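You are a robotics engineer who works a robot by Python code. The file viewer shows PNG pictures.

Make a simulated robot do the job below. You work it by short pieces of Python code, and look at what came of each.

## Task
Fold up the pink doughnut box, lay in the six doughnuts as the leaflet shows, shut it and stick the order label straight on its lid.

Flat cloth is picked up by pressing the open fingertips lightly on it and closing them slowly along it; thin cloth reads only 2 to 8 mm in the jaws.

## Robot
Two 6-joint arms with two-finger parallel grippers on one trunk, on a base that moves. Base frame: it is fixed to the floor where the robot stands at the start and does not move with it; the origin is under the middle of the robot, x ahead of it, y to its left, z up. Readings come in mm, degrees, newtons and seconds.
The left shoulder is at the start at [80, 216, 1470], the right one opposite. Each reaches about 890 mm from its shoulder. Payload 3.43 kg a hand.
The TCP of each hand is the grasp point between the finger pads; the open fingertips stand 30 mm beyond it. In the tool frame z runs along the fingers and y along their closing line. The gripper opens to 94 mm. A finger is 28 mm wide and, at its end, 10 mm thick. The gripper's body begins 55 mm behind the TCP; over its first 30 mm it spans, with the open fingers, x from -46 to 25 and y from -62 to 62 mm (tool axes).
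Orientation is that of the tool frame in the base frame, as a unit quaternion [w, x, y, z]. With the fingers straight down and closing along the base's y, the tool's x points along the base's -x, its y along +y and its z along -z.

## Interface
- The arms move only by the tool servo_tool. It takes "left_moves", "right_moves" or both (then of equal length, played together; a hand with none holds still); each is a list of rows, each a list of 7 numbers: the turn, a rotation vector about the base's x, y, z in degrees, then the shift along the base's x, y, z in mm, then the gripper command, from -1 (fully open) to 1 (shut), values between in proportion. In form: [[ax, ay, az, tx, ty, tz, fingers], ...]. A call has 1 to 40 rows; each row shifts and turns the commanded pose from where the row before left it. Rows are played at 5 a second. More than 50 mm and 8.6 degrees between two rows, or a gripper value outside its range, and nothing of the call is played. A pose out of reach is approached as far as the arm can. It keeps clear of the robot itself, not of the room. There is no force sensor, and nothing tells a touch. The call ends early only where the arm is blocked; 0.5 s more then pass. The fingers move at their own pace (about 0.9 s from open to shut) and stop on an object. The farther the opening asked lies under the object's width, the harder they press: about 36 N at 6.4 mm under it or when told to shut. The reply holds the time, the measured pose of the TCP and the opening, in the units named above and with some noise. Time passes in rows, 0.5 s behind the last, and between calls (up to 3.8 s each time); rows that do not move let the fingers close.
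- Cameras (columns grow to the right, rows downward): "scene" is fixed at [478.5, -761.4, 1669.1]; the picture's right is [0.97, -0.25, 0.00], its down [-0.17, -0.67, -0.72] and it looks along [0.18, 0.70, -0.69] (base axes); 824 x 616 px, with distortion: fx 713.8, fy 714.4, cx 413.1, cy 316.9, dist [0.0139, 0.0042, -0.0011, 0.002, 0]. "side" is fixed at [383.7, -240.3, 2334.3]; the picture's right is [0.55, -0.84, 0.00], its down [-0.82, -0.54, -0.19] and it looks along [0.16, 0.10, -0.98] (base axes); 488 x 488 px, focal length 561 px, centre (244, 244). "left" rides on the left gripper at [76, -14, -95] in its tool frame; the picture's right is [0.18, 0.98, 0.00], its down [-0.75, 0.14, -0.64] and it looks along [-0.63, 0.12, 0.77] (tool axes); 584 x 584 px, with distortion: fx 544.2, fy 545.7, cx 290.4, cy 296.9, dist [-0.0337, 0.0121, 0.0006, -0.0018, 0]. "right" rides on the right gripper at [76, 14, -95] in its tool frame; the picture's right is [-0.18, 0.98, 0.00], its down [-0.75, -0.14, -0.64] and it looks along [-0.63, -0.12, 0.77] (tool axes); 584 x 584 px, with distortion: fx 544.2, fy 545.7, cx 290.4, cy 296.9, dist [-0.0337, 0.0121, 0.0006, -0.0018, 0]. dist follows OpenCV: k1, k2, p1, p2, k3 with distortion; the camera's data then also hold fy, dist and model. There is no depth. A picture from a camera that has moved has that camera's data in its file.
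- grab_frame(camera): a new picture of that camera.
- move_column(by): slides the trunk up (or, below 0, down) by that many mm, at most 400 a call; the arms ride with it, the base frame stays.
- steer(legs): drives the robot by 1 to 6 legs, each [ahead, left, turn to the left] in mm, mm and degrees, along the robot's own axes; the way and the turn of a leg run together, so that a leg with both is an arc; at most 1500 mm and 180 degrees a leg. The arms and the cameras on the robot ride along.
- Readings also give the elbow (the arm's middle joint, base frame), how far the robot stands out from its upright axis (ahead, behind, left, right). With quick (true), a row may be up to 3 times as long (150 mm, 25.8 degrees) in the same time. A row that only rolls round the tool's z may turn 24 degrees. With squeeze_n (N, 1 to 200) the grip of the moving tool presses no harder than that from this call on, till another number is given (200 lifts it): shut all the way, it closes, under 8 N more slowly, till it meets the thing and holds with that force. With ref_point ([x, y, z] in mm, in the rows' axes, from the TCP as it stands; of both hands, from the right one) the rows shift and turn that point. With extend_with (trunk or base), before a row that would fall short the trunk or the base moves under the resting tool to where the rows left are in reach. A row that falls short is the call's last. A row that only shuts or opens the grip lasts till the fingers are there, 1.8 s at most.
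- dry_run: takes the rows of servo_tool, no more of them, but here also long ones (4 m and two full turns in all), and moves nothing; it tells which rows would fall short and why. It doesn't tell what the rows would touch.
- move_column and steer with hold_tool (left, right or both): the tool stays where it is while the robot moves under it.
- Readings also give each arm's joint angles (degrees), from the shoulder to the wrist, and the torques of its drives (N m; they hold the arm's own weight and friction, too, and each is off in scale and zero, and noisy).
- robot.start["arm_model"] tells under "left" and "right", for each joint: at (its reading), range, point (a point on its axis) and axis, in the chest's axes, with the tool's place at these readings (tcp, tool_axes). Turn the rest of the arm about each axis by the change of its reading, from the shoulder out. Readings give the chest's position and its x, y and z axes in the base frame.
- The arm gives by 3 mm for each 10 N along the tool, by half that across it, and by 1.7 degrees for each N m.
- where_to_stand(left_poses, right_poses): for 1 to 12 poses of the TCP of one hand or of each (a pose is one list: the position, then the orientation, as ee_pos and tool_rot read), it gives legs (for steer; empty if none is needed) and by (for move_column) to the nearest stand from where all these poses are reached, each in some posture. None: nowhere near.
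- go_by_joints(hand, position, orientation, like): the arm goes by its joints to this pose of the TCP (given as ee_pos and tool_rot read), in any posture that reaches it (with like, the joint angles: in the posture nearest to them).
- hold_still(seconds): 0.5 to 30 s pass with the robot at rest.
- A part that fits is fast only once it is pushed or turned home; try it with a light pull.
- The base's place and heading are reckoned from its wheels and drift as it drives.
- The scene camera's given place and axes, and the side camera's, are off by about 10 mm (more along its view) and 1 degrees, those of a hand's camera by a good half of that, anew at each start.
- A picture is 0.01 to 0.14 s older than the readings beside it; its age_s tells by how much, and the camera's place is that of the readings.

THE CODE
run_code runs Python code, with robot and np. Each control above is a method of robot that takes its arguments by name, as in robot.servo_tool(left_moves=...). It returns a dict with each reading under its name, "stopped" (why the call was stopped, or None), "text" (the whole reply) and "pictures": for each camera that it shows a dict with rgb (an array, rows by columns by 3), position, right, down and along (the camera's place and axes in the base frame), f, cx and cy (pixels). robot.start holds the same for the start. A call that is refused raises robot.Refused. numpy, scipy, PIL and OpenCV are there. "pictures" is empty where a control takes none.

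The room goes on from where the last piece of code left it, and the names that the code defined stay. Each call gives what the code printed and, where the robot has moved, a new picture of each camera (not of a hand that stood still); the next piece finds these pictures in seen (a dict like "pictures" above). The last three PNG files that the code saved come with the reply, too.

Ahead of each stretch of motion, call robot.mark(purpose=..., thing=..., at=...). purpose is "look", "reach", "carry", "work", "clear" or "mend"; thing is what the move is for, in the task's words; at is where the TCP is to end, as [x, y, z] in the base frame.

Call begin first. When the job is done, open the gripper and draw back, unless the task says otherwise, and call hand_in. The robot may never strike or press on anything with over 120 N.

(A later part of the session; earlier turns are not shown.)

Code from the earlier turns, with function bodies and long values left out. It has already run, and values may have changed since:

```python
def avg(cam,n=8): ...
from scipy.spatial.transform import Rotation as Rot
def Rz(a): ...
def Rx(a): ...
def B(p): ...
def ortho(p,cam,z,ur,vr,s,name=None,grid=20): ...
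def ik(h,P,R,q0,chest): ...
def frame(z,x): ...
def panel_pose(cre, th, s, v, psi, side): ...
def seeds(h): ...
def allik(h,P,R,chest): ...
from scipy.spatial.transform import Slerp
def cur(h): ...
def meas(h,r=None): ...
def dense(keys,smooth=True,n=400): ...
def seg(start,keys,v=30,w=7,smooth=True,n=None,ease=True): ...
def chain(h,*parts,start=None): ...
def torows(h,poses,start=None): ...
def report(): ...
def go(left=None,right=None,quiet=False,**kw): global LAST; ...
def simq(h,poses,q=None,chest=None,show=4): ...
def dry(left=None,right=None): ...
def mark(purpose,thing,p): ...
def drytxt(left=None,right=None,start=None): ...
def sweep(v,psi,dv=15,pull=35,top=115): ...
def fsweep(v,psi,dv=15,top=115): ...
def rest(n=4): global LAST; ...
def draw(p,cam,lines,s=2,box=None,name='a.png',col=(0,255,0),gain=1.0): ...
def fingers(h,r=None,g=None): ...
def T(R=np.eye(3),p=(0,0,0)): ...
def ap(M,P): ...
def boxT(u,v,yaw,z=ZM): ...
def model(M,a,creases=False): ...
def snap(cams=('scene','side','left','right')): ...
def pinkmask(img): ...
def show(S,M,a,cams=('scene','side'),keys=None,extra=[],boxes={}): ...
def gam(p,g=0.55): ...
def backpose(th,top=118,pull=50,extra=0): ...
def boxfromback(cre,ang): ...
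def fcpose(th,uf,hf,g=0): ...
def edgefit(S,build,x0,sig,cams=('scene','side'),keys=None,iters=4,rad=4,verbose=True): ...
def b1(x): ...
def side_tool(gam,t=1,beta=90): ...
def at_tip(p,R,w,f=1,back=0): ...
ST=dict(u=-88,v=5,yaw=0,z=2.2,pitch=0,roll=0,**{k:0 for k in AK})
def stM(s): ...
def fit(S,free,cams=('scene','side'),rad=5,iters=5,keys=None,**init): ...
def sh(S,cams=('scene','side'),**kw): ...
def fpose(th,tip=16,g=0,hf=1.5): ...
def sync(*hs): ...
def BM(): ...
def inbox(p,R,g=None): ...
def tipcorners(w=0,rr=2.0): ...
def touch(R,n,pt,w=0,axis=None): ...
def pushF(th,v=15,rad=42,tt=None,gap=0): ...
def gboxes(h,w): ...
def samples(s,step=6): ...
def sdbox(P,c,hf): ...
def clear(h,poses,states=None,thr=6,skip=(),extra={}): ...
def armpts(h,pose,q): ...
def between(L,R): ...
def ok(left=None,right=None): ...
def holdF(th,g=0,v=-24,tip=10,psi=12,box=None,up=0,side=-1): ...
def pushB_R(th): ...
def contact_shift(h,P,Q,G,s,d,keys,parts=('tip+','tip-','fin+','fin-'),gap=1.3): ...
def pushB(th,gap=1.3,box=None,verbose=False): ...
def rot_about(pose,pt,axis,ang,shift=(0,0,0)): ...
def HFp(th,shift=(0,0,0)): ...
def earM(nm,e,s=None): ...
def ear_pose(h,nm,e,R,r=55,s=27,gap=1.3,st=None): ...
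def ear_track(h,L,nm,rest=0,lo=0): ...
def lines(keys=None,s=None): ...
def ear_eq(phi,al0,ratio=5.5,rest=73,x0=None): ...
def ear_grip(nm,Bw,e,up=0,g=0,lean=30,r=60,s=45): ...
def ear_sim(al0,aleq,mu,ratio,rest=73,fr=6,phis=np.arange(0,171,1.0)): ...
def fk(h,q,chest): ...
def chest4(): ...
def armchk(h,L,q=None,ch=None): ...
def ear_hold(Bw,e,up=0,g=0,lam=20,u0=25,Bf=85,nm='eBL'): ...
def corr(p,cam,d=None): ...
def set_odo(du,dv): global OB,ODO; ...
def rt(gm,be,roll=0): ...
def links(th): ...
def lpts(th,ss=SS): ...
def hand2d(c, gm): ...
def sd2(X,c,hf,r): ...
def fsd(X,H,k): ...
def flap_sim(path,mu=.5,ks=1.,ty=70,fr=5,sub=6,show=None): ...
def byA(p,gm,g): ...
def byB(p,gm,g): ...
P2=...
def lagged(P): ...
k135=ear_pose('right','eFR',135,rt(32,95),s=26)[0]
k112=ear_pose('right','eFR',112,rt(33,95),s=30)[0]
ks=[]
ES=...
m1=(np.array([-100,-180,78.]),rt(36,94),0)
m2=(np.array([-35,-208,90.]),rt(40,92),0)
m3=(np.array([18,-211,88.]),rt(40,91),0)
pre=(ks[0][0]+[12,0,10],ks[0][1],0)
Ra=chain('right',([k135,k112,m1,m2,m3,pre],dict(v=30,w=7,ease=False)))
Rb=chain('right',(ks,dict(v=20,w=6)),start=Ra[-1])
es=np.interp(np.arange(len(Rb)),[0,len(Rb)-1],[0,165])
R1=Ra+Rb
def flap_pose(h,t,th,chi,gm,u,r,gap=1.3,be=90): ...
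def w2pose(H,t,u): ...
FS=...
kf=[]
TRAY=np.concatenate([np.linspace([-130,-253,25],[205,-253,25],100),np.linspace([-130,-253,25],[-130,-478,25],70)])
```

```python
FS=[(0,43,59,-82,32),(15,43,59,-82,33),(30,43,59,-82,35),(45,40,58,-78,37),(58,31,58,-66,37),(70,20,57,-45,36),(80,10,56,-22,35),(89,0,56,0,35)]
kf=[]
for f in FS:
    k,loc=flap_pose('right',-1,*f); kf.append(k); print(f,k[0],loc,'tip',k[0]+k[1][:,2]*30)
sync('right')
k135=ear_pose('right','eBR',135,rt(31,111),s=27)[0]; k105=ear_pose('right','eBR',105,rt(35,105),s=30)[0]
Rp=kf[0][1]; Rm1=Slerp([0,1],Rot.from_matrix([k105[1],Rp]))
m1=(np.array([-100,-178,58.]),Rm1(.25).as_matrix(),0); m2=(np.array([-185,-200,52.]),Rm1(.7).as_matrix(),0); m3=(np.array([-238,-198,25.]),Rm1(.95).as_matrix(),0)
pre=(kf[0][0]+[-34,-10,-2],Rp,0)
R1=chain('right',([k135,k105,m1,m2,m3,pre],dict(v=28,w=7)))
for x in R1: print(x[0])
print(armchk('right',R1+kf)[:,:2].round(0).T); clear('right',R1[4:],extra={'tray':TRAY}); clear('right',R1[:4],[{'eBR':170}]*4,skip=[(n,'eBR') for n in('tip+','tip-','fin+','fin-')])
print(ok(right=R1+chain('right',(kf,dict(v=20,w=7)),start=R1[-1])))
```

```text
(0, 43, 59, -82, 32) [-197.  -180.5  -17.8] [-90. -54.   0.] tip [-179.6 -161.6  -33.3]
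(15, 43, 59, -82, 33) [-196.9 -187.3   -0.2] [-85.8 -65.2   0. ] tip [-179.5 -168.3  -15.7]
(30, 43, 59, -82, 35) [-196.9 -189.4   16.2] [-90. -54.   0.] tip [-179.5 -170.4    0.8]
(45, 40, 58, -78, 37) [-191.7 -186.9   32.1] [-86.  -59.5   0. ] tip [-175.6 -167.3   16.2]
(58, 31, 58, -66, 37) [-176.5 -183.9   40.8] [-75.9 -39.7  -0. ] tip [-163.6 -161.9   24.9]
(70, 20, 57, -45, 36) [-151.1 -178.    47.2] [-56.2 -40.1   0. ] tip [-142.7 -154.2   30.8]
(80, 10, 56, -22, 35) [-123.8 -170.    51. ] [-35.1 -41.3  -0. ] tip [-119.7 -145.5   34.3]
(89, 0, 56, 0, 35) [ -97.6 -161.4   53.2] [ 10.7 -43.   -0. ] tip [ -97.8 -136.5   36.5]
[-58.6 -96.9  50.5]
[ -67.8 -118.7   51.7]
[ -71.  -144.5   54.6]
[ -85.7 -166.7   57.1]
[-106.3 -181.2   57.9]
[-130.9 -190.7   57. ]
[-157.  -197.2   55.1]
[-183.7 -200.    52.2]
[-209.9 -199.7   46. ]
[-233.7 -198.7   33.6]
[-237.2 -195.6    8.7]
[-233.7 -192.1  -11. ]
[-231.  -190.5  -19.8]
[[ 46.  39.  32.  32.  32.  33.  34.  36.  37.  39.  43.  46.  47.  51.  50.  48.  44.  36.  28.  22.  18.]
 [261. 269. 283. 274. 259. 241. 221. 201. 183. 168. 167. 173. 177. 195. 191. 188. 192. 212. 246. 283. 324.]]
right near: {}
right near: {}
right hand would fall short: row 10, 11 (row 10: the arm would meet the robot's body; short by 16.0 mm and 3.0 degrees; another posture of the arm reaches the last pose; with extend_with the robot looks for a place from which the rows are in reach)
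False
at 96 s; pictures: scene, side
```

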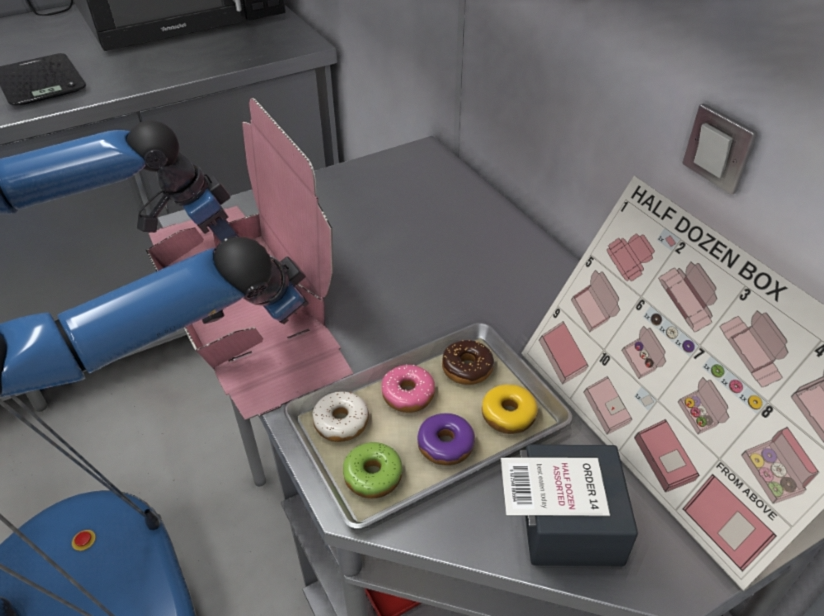

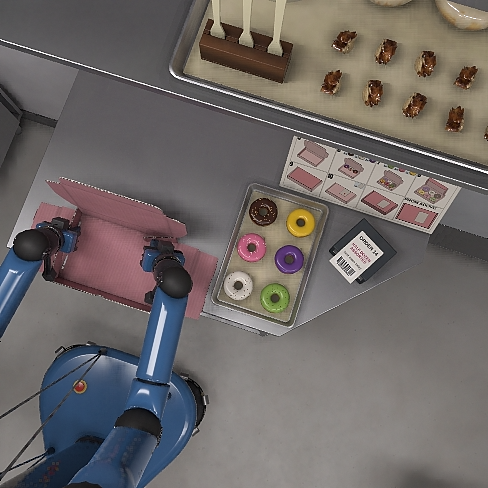

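```python
FS=[(0,39,59,-82,30),(15,40,59,-82,32),(30,40,59,-82,34),(45,37,58,-78,37),(58,29,58,-66,37),(70,19,57,-45,36),(80,9,56,-22,35),(89,0,56,0,35)]
kf=[flap_pose('right',-1,*f)[0] for f in FS]
def FR(chi,gm,t=-1): return BM()[:3,:3]@Rz(t*chi)@side_tool(gm,t)
m1=(np.array([-100,-178,58.]),rt(41,102),0); m2=(np.array([-180,-198,52.]),FR(18,52),0); m3=(np.array([-230,-200,27.]),FR(25,57),0)
pre=(kf[0][0]+[-27,-10,0],FR(33,59),0)
R1=chain('right',([k135,k105,m1,m2,m3,pre],dict(v=28,w=7)))
print(armchk('right',R1+kf)[:,1].round(0)); clear('right',R1[4:],extra={'tray':TRAY}); print(R1[-1][0],kf[0][0])
if ok(right=R1+chain('right',(kf,dict(v=20,w=7)),start=R1[-1])):
    mark('reach','right side wall of the doughnut box',R1[-1][0]); go(right=R1)
    S={'scene':avg('scene',2),'side':avg('side',2),'right':avg('right',1)}
    fit(S,'u v yaw B lid',keys=['lid','tuck','wR','wL','iR','sR','iL'],rad=4)
    Ls=[]
    for e in(80,100):
        a=dict(ST);a['eBR']=e; Ls+=lines(['eBR'],a)
    draw(S['right'],'right',lines()+Ls,s=1.6,name='hands.png')
    sh(S)
```

```text
[261. 269. 285. 286. 281. 268. 253. 236. 216. 199. 193. 194. 196. 201. 195. 192. 196. 216. 249. 286. 324.]
right near: {}
[-222.6 -189.7  -19.1] [-195.6 -179.7  -19.1]
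left at [-75.2 140.2  35.8] err [-1.8  1.  13. ] rot err [-0.2 -1.5  0.2] g 6.3 q [-9.9, 3.6, 0.0, 92.1, -3.8, -74.5, 10.9] tq [0.24, 3.83, -0.94, -1.16, 0.07, -0.59, -0.17]
right at [-223.9 -190.3  -20.8] err [-1.2 -0.6 -1.7] rot err [ 0.  -0.3  0. ] g 0.0 q [28.5, -13.9, 0.0, 83.5, 61.7, -76.5, -15.8] tq [-1.1, 3.38, -0.32, 5.35, 1.01, -0.27, 0.13]
t 99.6 chest [-70.3, 9.4, 1470.5] stopped None
fit [-98.9, 6.3, 0.4, 88.0, -3.1] sd [0.2, 0.2, 0.0, 0.4, 0.5] n 309 med 0.18
{'u': -98.9, 'v': 6.3, 'yaw': 0.4, 'B': 88.0, 'lid': -3.1}
at 100 s; pictures: scene, right, side, hands.png, a.png, b.png
```

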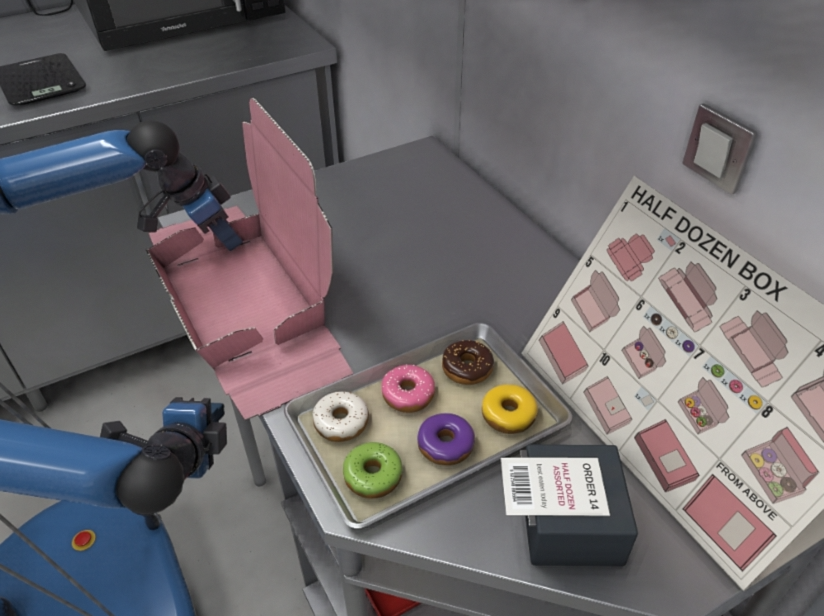

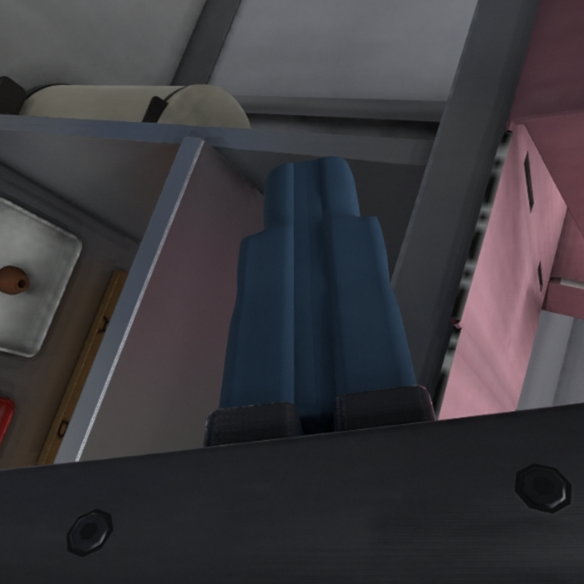

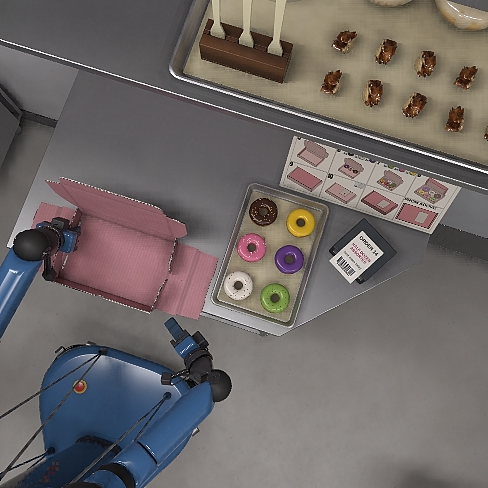

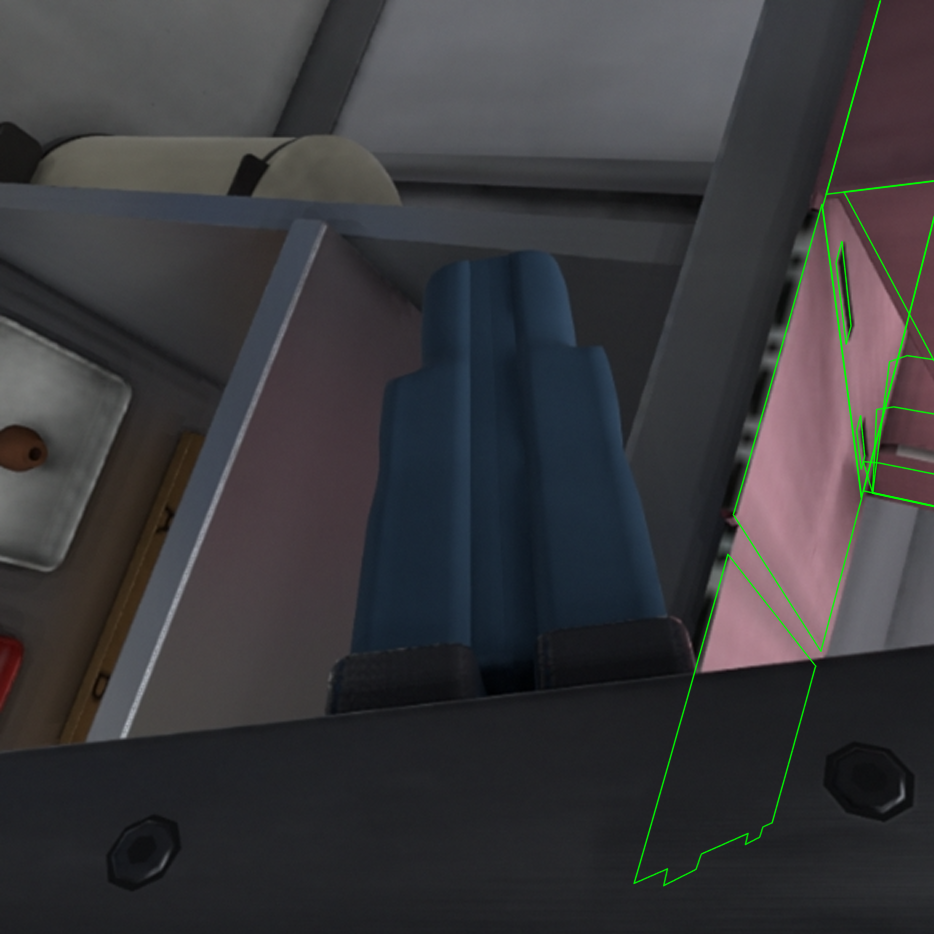

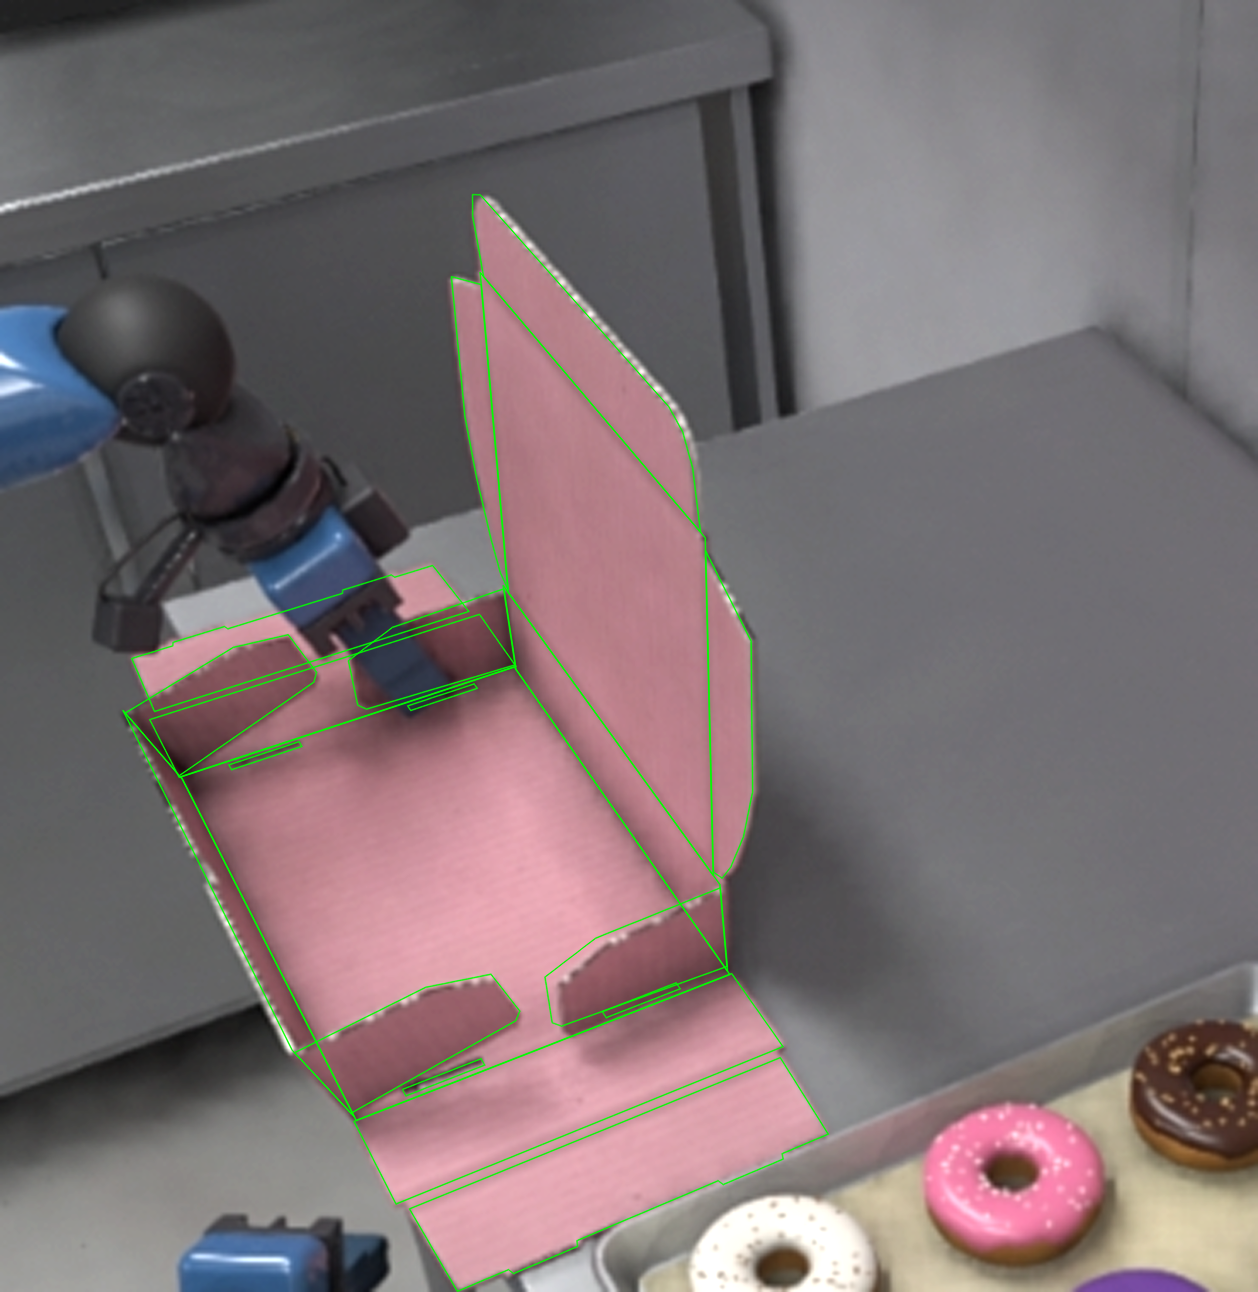

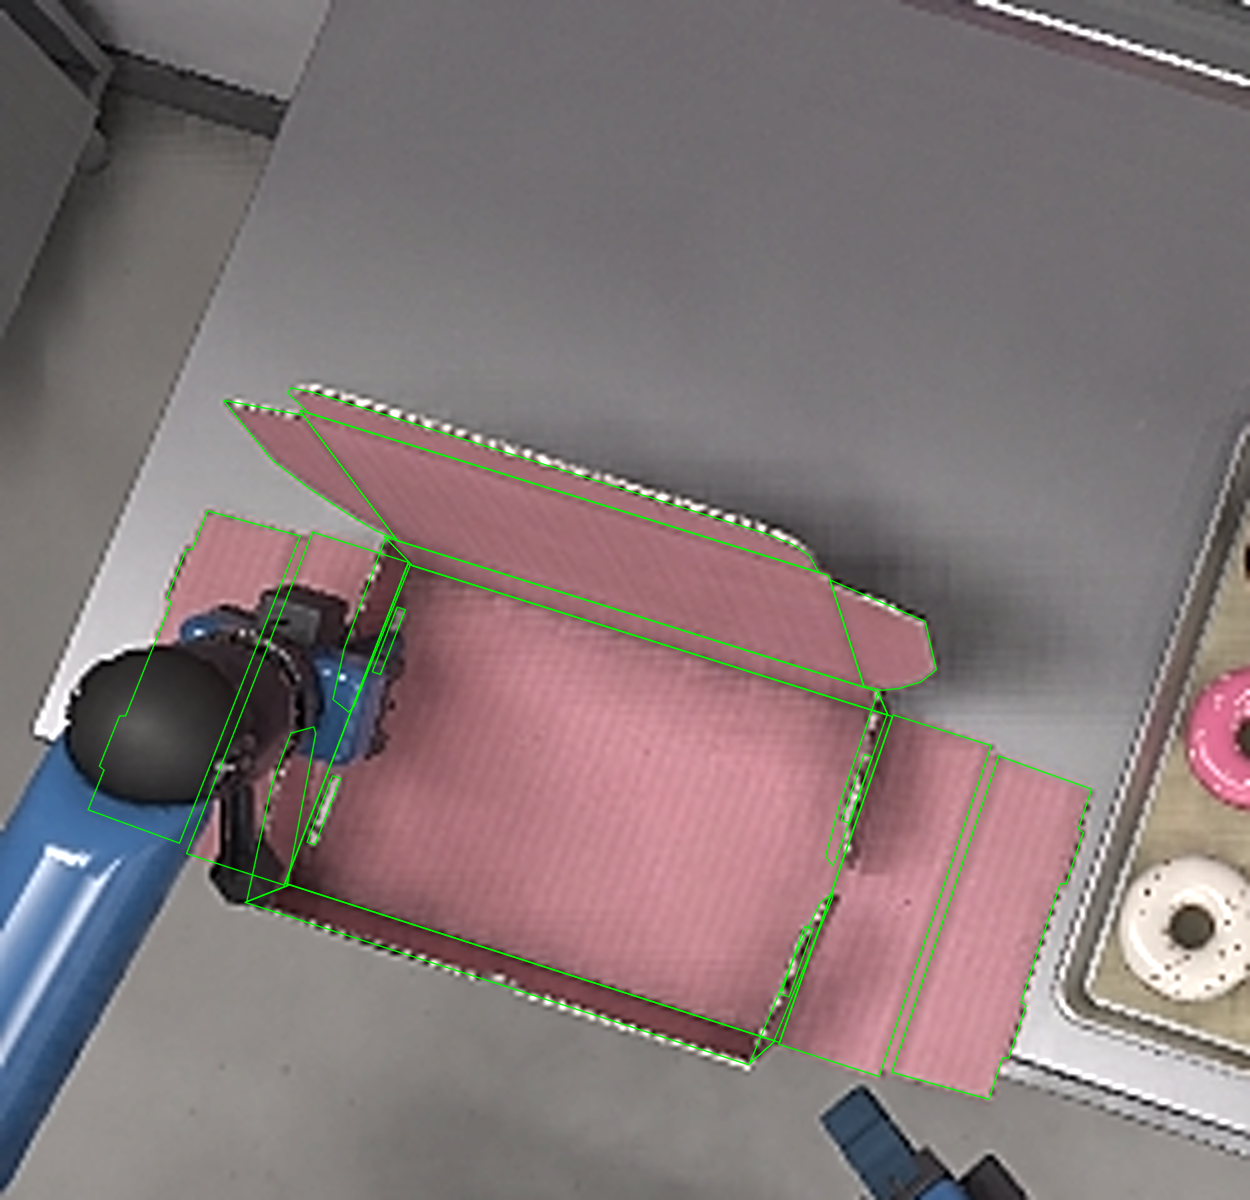

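```python
ST['eBR']=83; sync('right')
FS=[(-3,39,59,-82,30),(15,40,59,-82,32),(30,40,59,-82,34),(45,37,58,-78,37),(58,29,58,-66,37),(70,19,57,-45,36),(80,9,56,-22,35),(88,0,56,0,35)]
kf=[flap_pose('right',-1,*f)[0] for f in FS]
R1=chain('right',(kf,dict(v=15,w=6)))
print(len(R1))
if ok(right=R1):
    mark('work','right side wall of the doughnut box',R1[-1][0]); go(right=R1)
    S={'scene':avg('scene',2),'side':avg('side',2),'right':avg('right',1)}
    ST.update(sR=88,eBR=89,eFR=89)
    fit(S,'u v yaw B lid F sR',keys=['lid','tuck','wR','wL','iR','sR','iL','F'],rad=5)
    draw(S['right'],'right',lines(),s=1.6,name='hands.png')
    sh(S)
```

```text
15
left at [-68.4 143.9  35.3] err [ 5.   4.7 12.5] rot err [-0.1 -1.7  2.4] g 9.8 q [-9.5, 4.2, 0.0, 91.5, -4.4, -74.5, 12.6] tq [-9.39, -1.77, -0.99, -2.04, 3.46, -1.82, -1.15]
right at [ -96.7 -169.5   54.1] err [ 1.  -7.5  1. ] rot err [-0.4  0.5  0.5] g 0.0 q [14.4, 16.0, 0.0, 65.9, 53.2, -98.2, -14.9] tq [-8.88, 14.1, -0.37, 5.68, 3.92, 1.12, 0.36]
t 102.9 chest [-68.5, 8.7, 1470.3] stopped None
fit [-74.4, 4.6, 12.1, 80.2, 5.0, 85.6, 81.3] sd [0.4, 0.4, 0.1, 0.8, 1.0, 0.5, 0.3] n 265 med 0.47
{'u': -74.4, 'v': 4.6, 'yaw': 12.1, 'B': 80.2, 'lid': 5.0, 'F': 85.6, 'sR': 81.3}
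at 104 s; pictures: scene, right, left, side, hands.png, a.png, b.png
```

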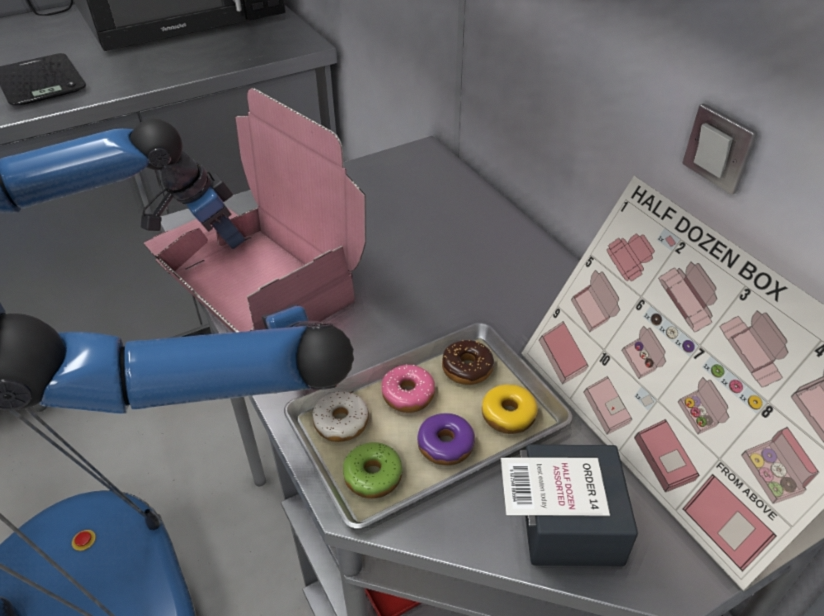

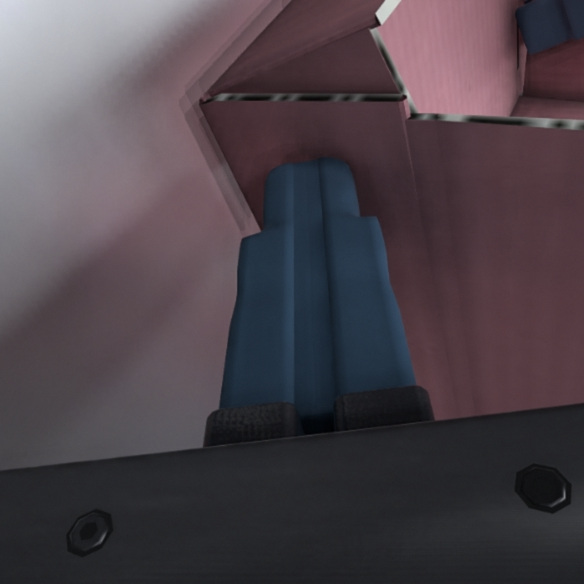

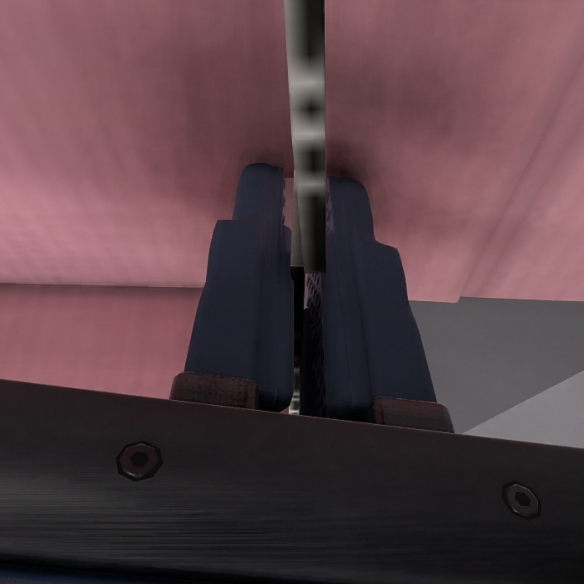

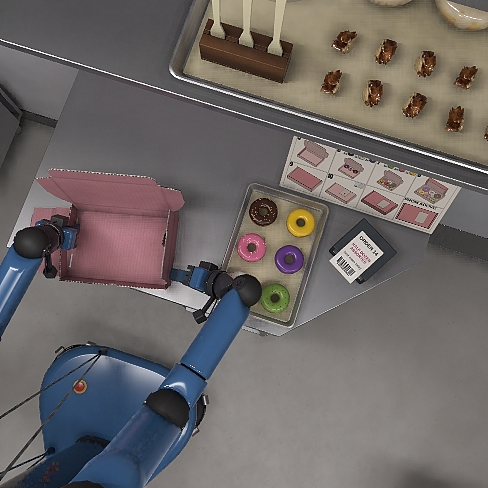

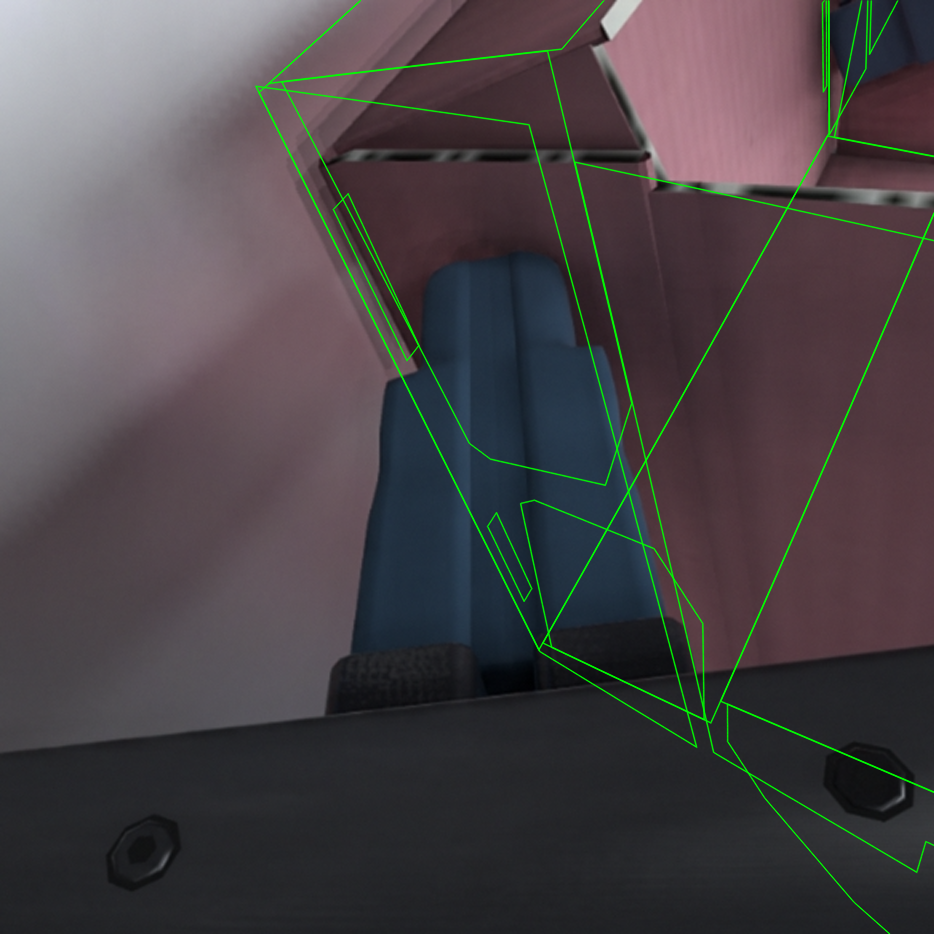

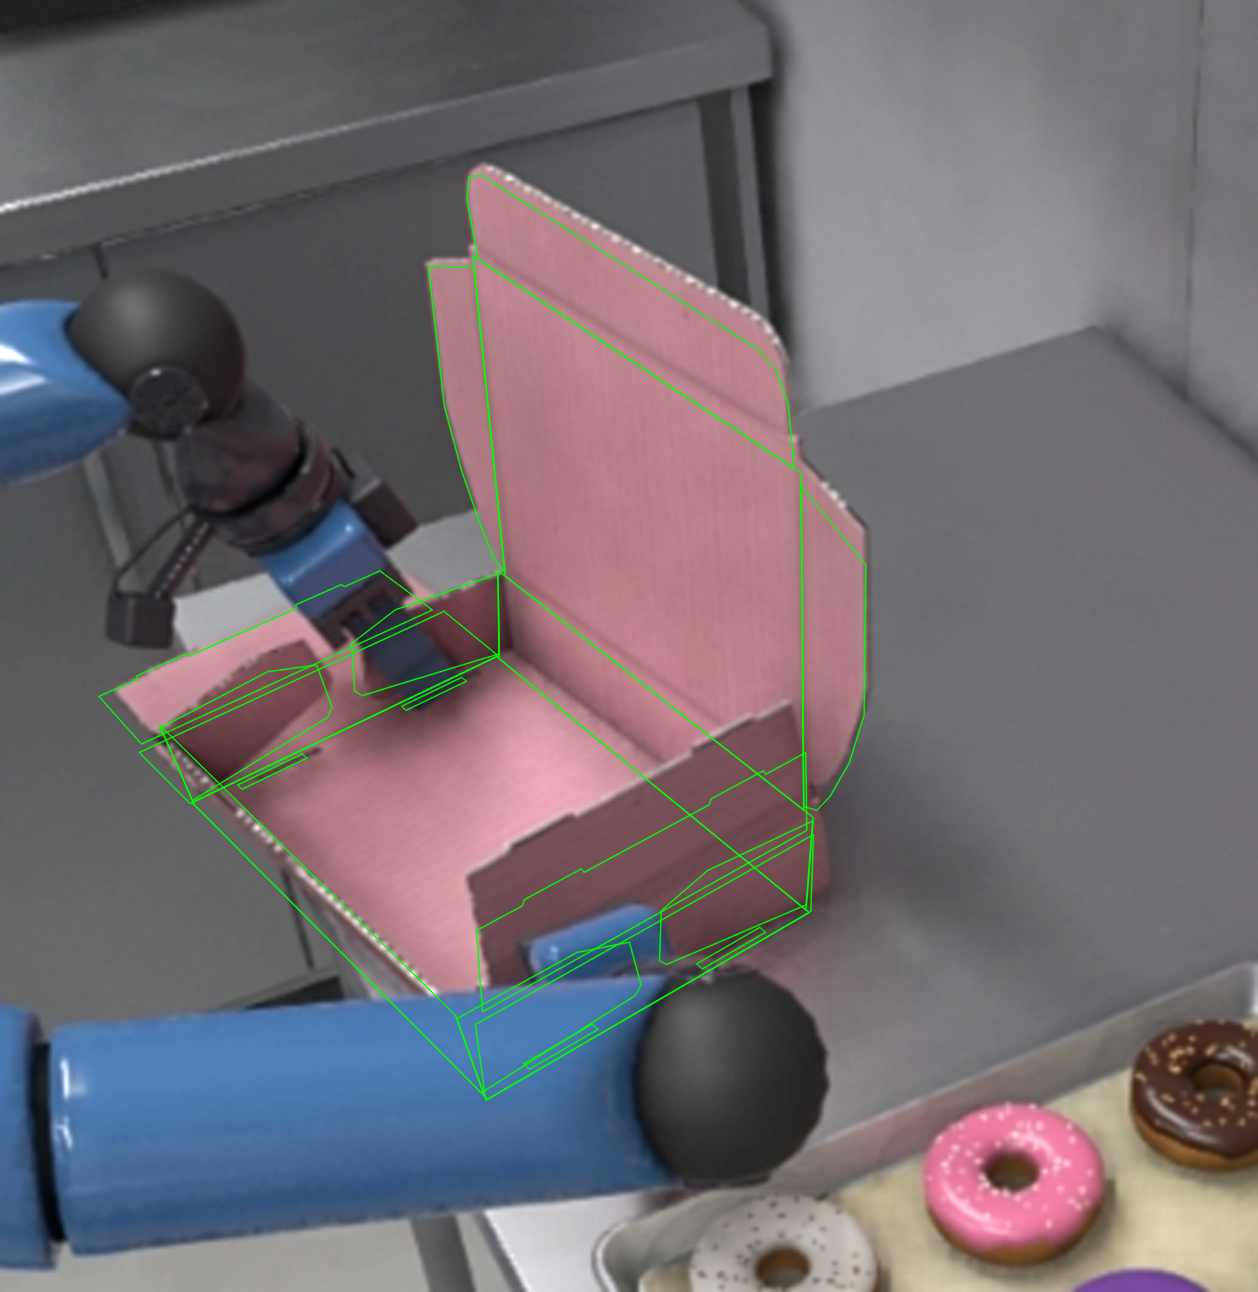

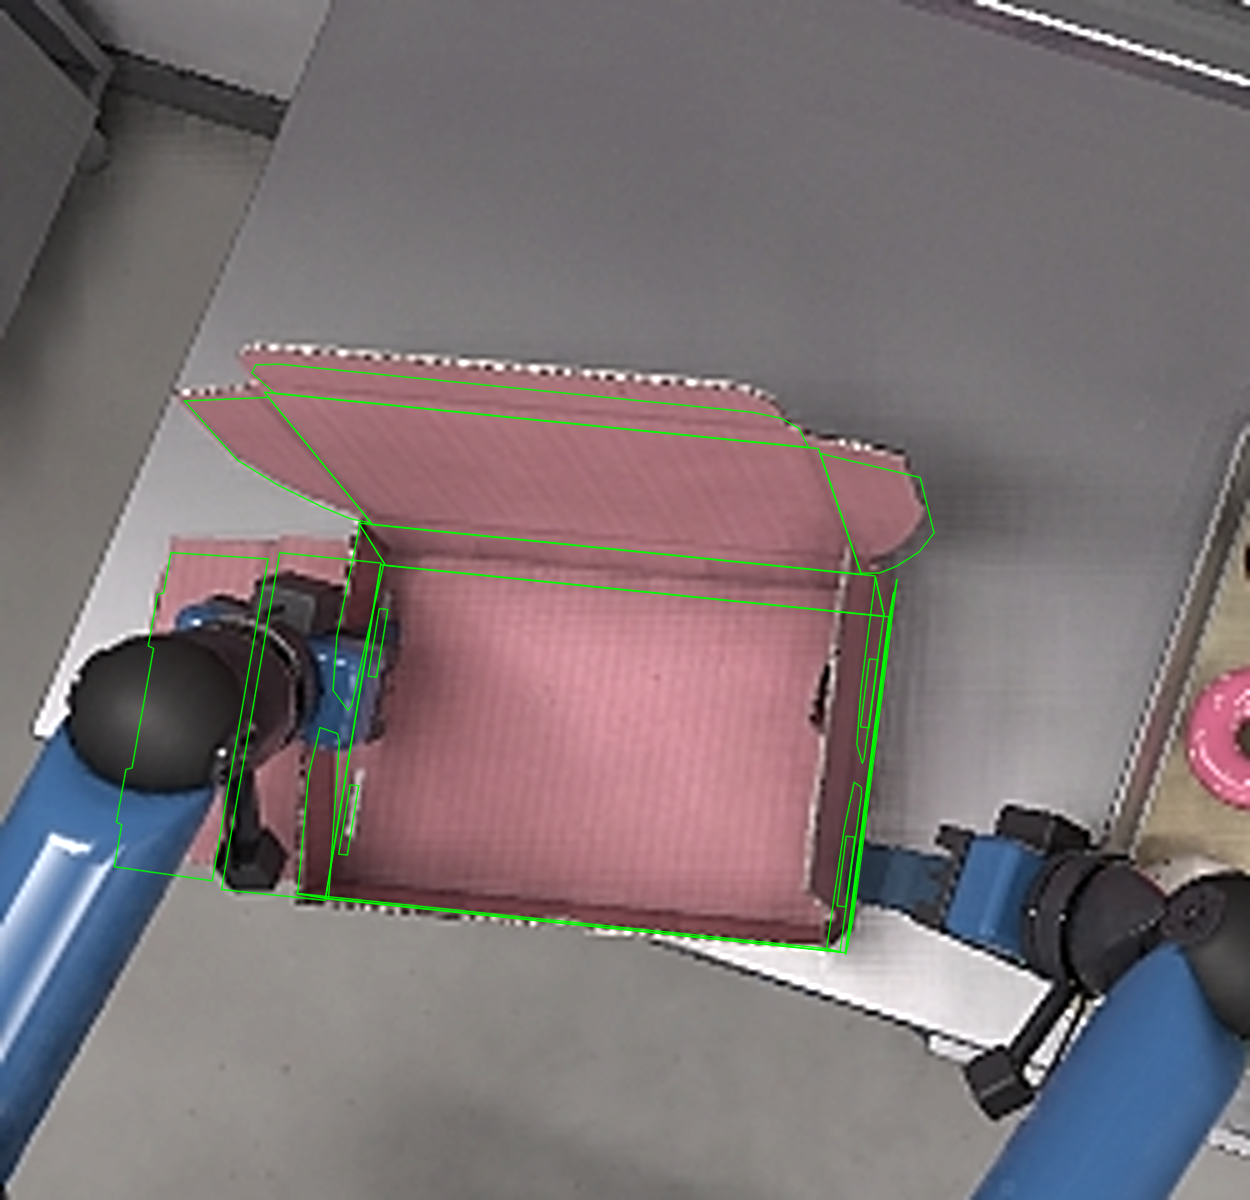

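```python
S={'scene':avg('scene',3),'side':avg('side',3),'right':avg('right',2),'left':avg('left',2)}
fit(S,'u v yaw z roll pitch B lid',keys=['lid','tuck','wR','wL','iL','sL'],rad=7,u=-66,v=6,yaw=14,B=87,lid=-2,sR=90,F=72,roll=-1.5,z=5,iters=7)
fit(S,'u v yaw z roll pitch B lid',keys=['lid','tuck','wR','wL','iL','sL'],rad=3)
draw(S['right'],'right',lines(),s=1.6,name='hands.png')
sh(S)
```

```text
fit [-64.9, 7.8, 12.6, 7.0, -1.5, 1.2, 87.8, -2.3] sd [0.6, 0.4, 0.1, 0.6, 0.1, 0.3, 0.8, 0.7] n 242 med 0.25
{'u': -64.9, 'v': 7.8, 'yaw': 12.6, 'z': 7.0, 'roll': -1.5, 'pitch': 1.2, 'B': 87.8, 'lid': -2.3}
fit [-64.7, 7.7, 12.6, 7.0, -1.6, 1.2, 87.9, -2.5] sd [0.5, 0.4, 0.1, 0.5, 0.1, 0.3, 0.7, 0.7] n 239 med 0.22
{'u': -64.7, 'v': 7.7, 'yaw': 12.6, 'z': 7.0, 'roll': -1.6, 'pitch': 1.2, 'B': 87.9, 'lid': -2.5}
at 105 s; pictures: hands.png, a.png, b.png
```

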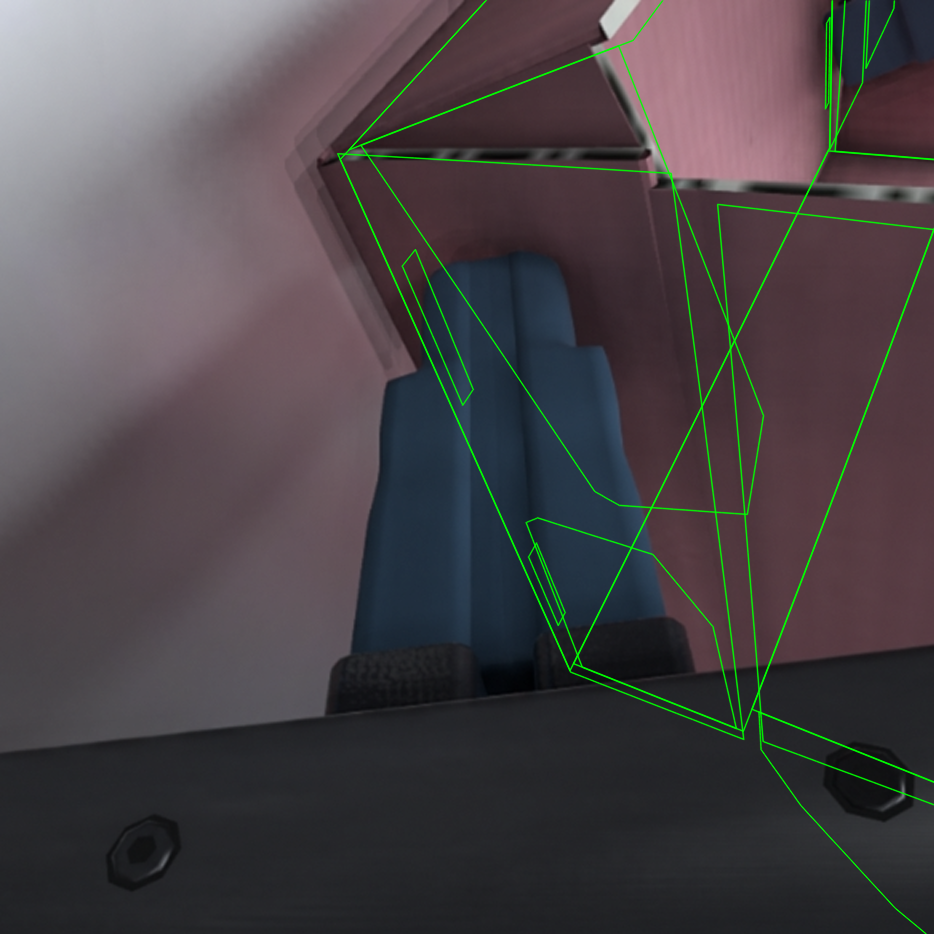

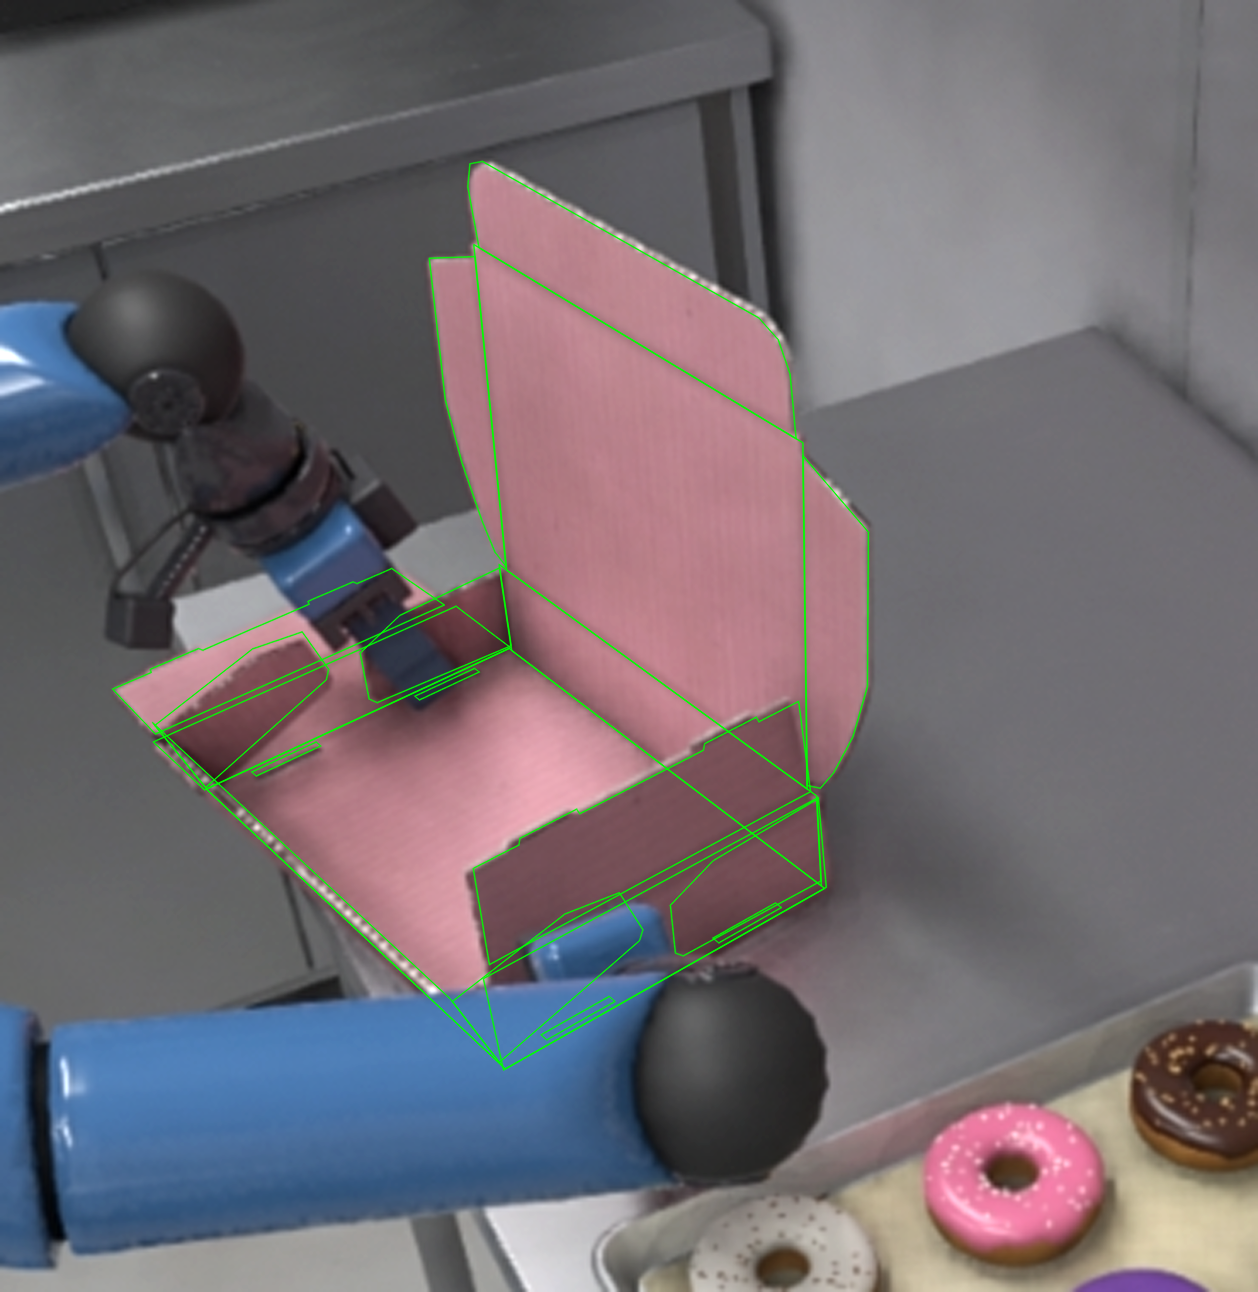

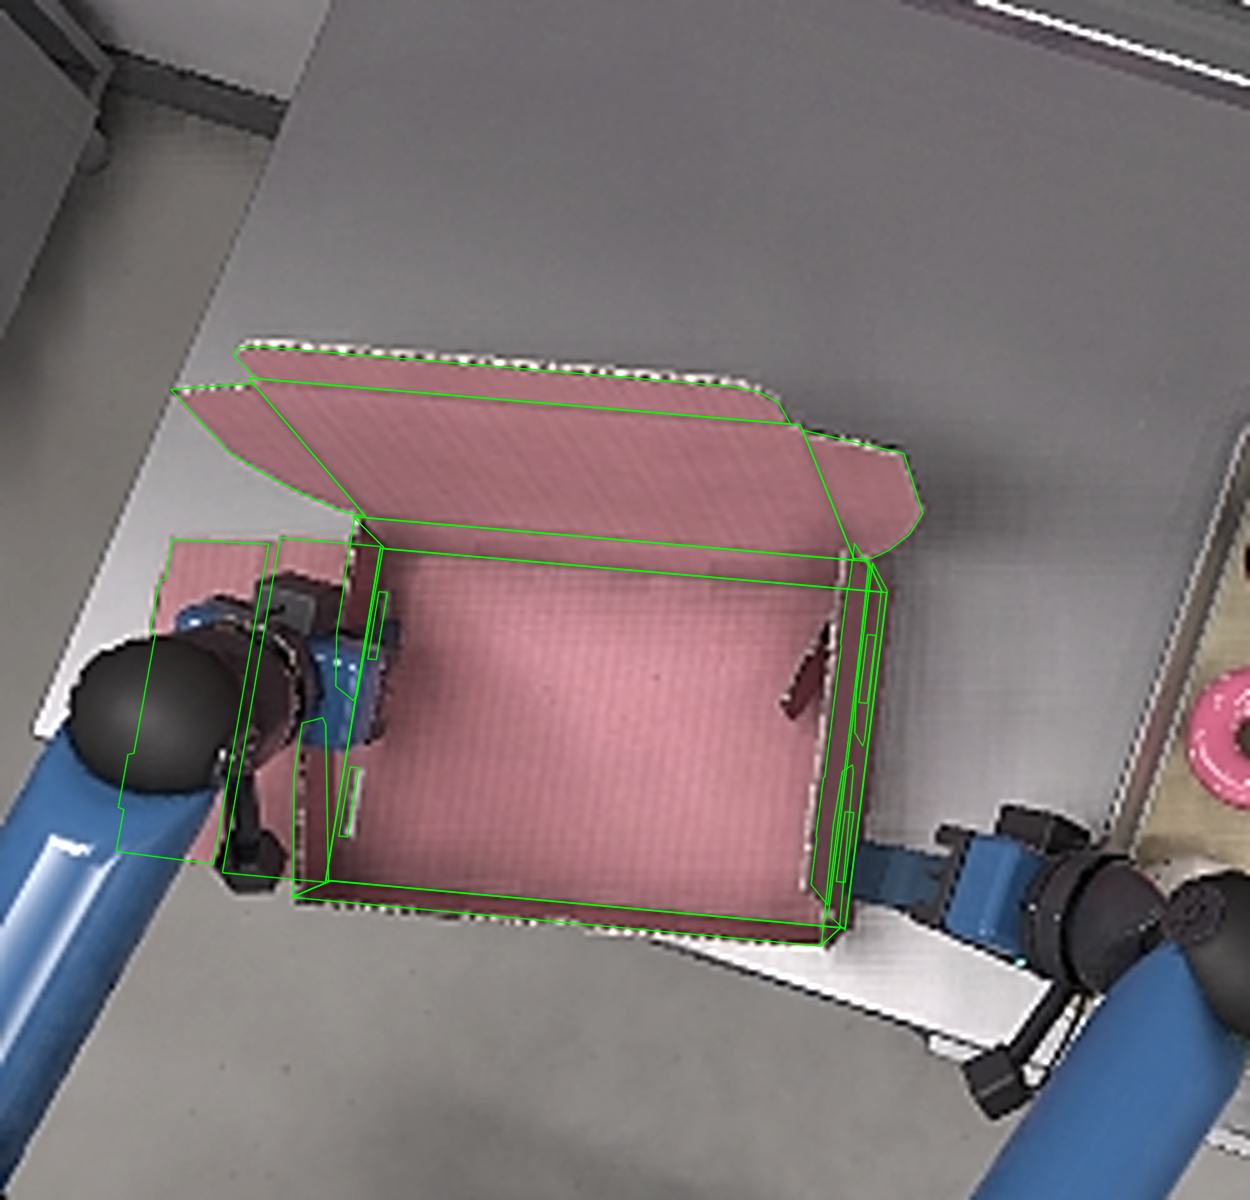

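```python
c0=cur('right'); cor=c0[0]+c0[1]@np.array([14,10,30.])
k=rot_about(c0,cor,[0,0,1],12.0,(-2,-9.5,-2))
R1=chain('right',([k],dict(n=4)))
mark('mend','right side wall of the doughnut box',k[0]); go(right=R1)
S={'scene':avg('scene',3),'side':avg('side',3),'right':avg('right',2),'left':avg('left',1)}
fit(S,'u v yaw z roll pitch B lid',keys=['lid','tuck','wR','wL','iL','sL'],rad=6,u=-68,v=4,z=3,roll=-.5,pitch=0,iters=6)
draw(S['right'],'right',lines(),s=1.6,name='hands.png')
sh(S)
```

```text
left at [-68.6 143.8  35. ] err [ 4.8  4.6 12.2] rot err [ 0.  -2.1  1.9] g 9.9 q [-9.8, 3.9, 0.0, 91.8, -4.6, -74.2, 12.4] tq [-6.23, -0.78, -0.98, -2.32, 2.78, -2.04, -0.98]
right at [ -89.3 -169.    50.9] err [ 4.4 -1.1 -0.2] rot err [-0.4  0.3  0.1] g 0.0 q [13.0, 23.7, 0.0, 53.5, 49.8, -103.0, -25.0] tq [-3.17, 15.68, -0.24, 5.51, 1.93, 0.05, 0.14]
t 106.0 chest [-67.4, 11.2, 1470.2] stopped None
fit [-65.6, 7.5, 12.3, 5.3, -0.8, 1.1, 88.2, -2.6] sd [0.5, 0.4, 0.1, 0.6, 0.1, 0.4, 0.7, 0.7] n 244 med 0.24
{'u': -65.6, 'v': 7.5, 'yaw': 12.3, 'z': 5.3, 'roll': -0.8, 'pitch': 1.1, 'B': 88.2, 'lid': -2.6}
at 106 s; pictures: scene, right, side, hands.png, a.png, b.png
```

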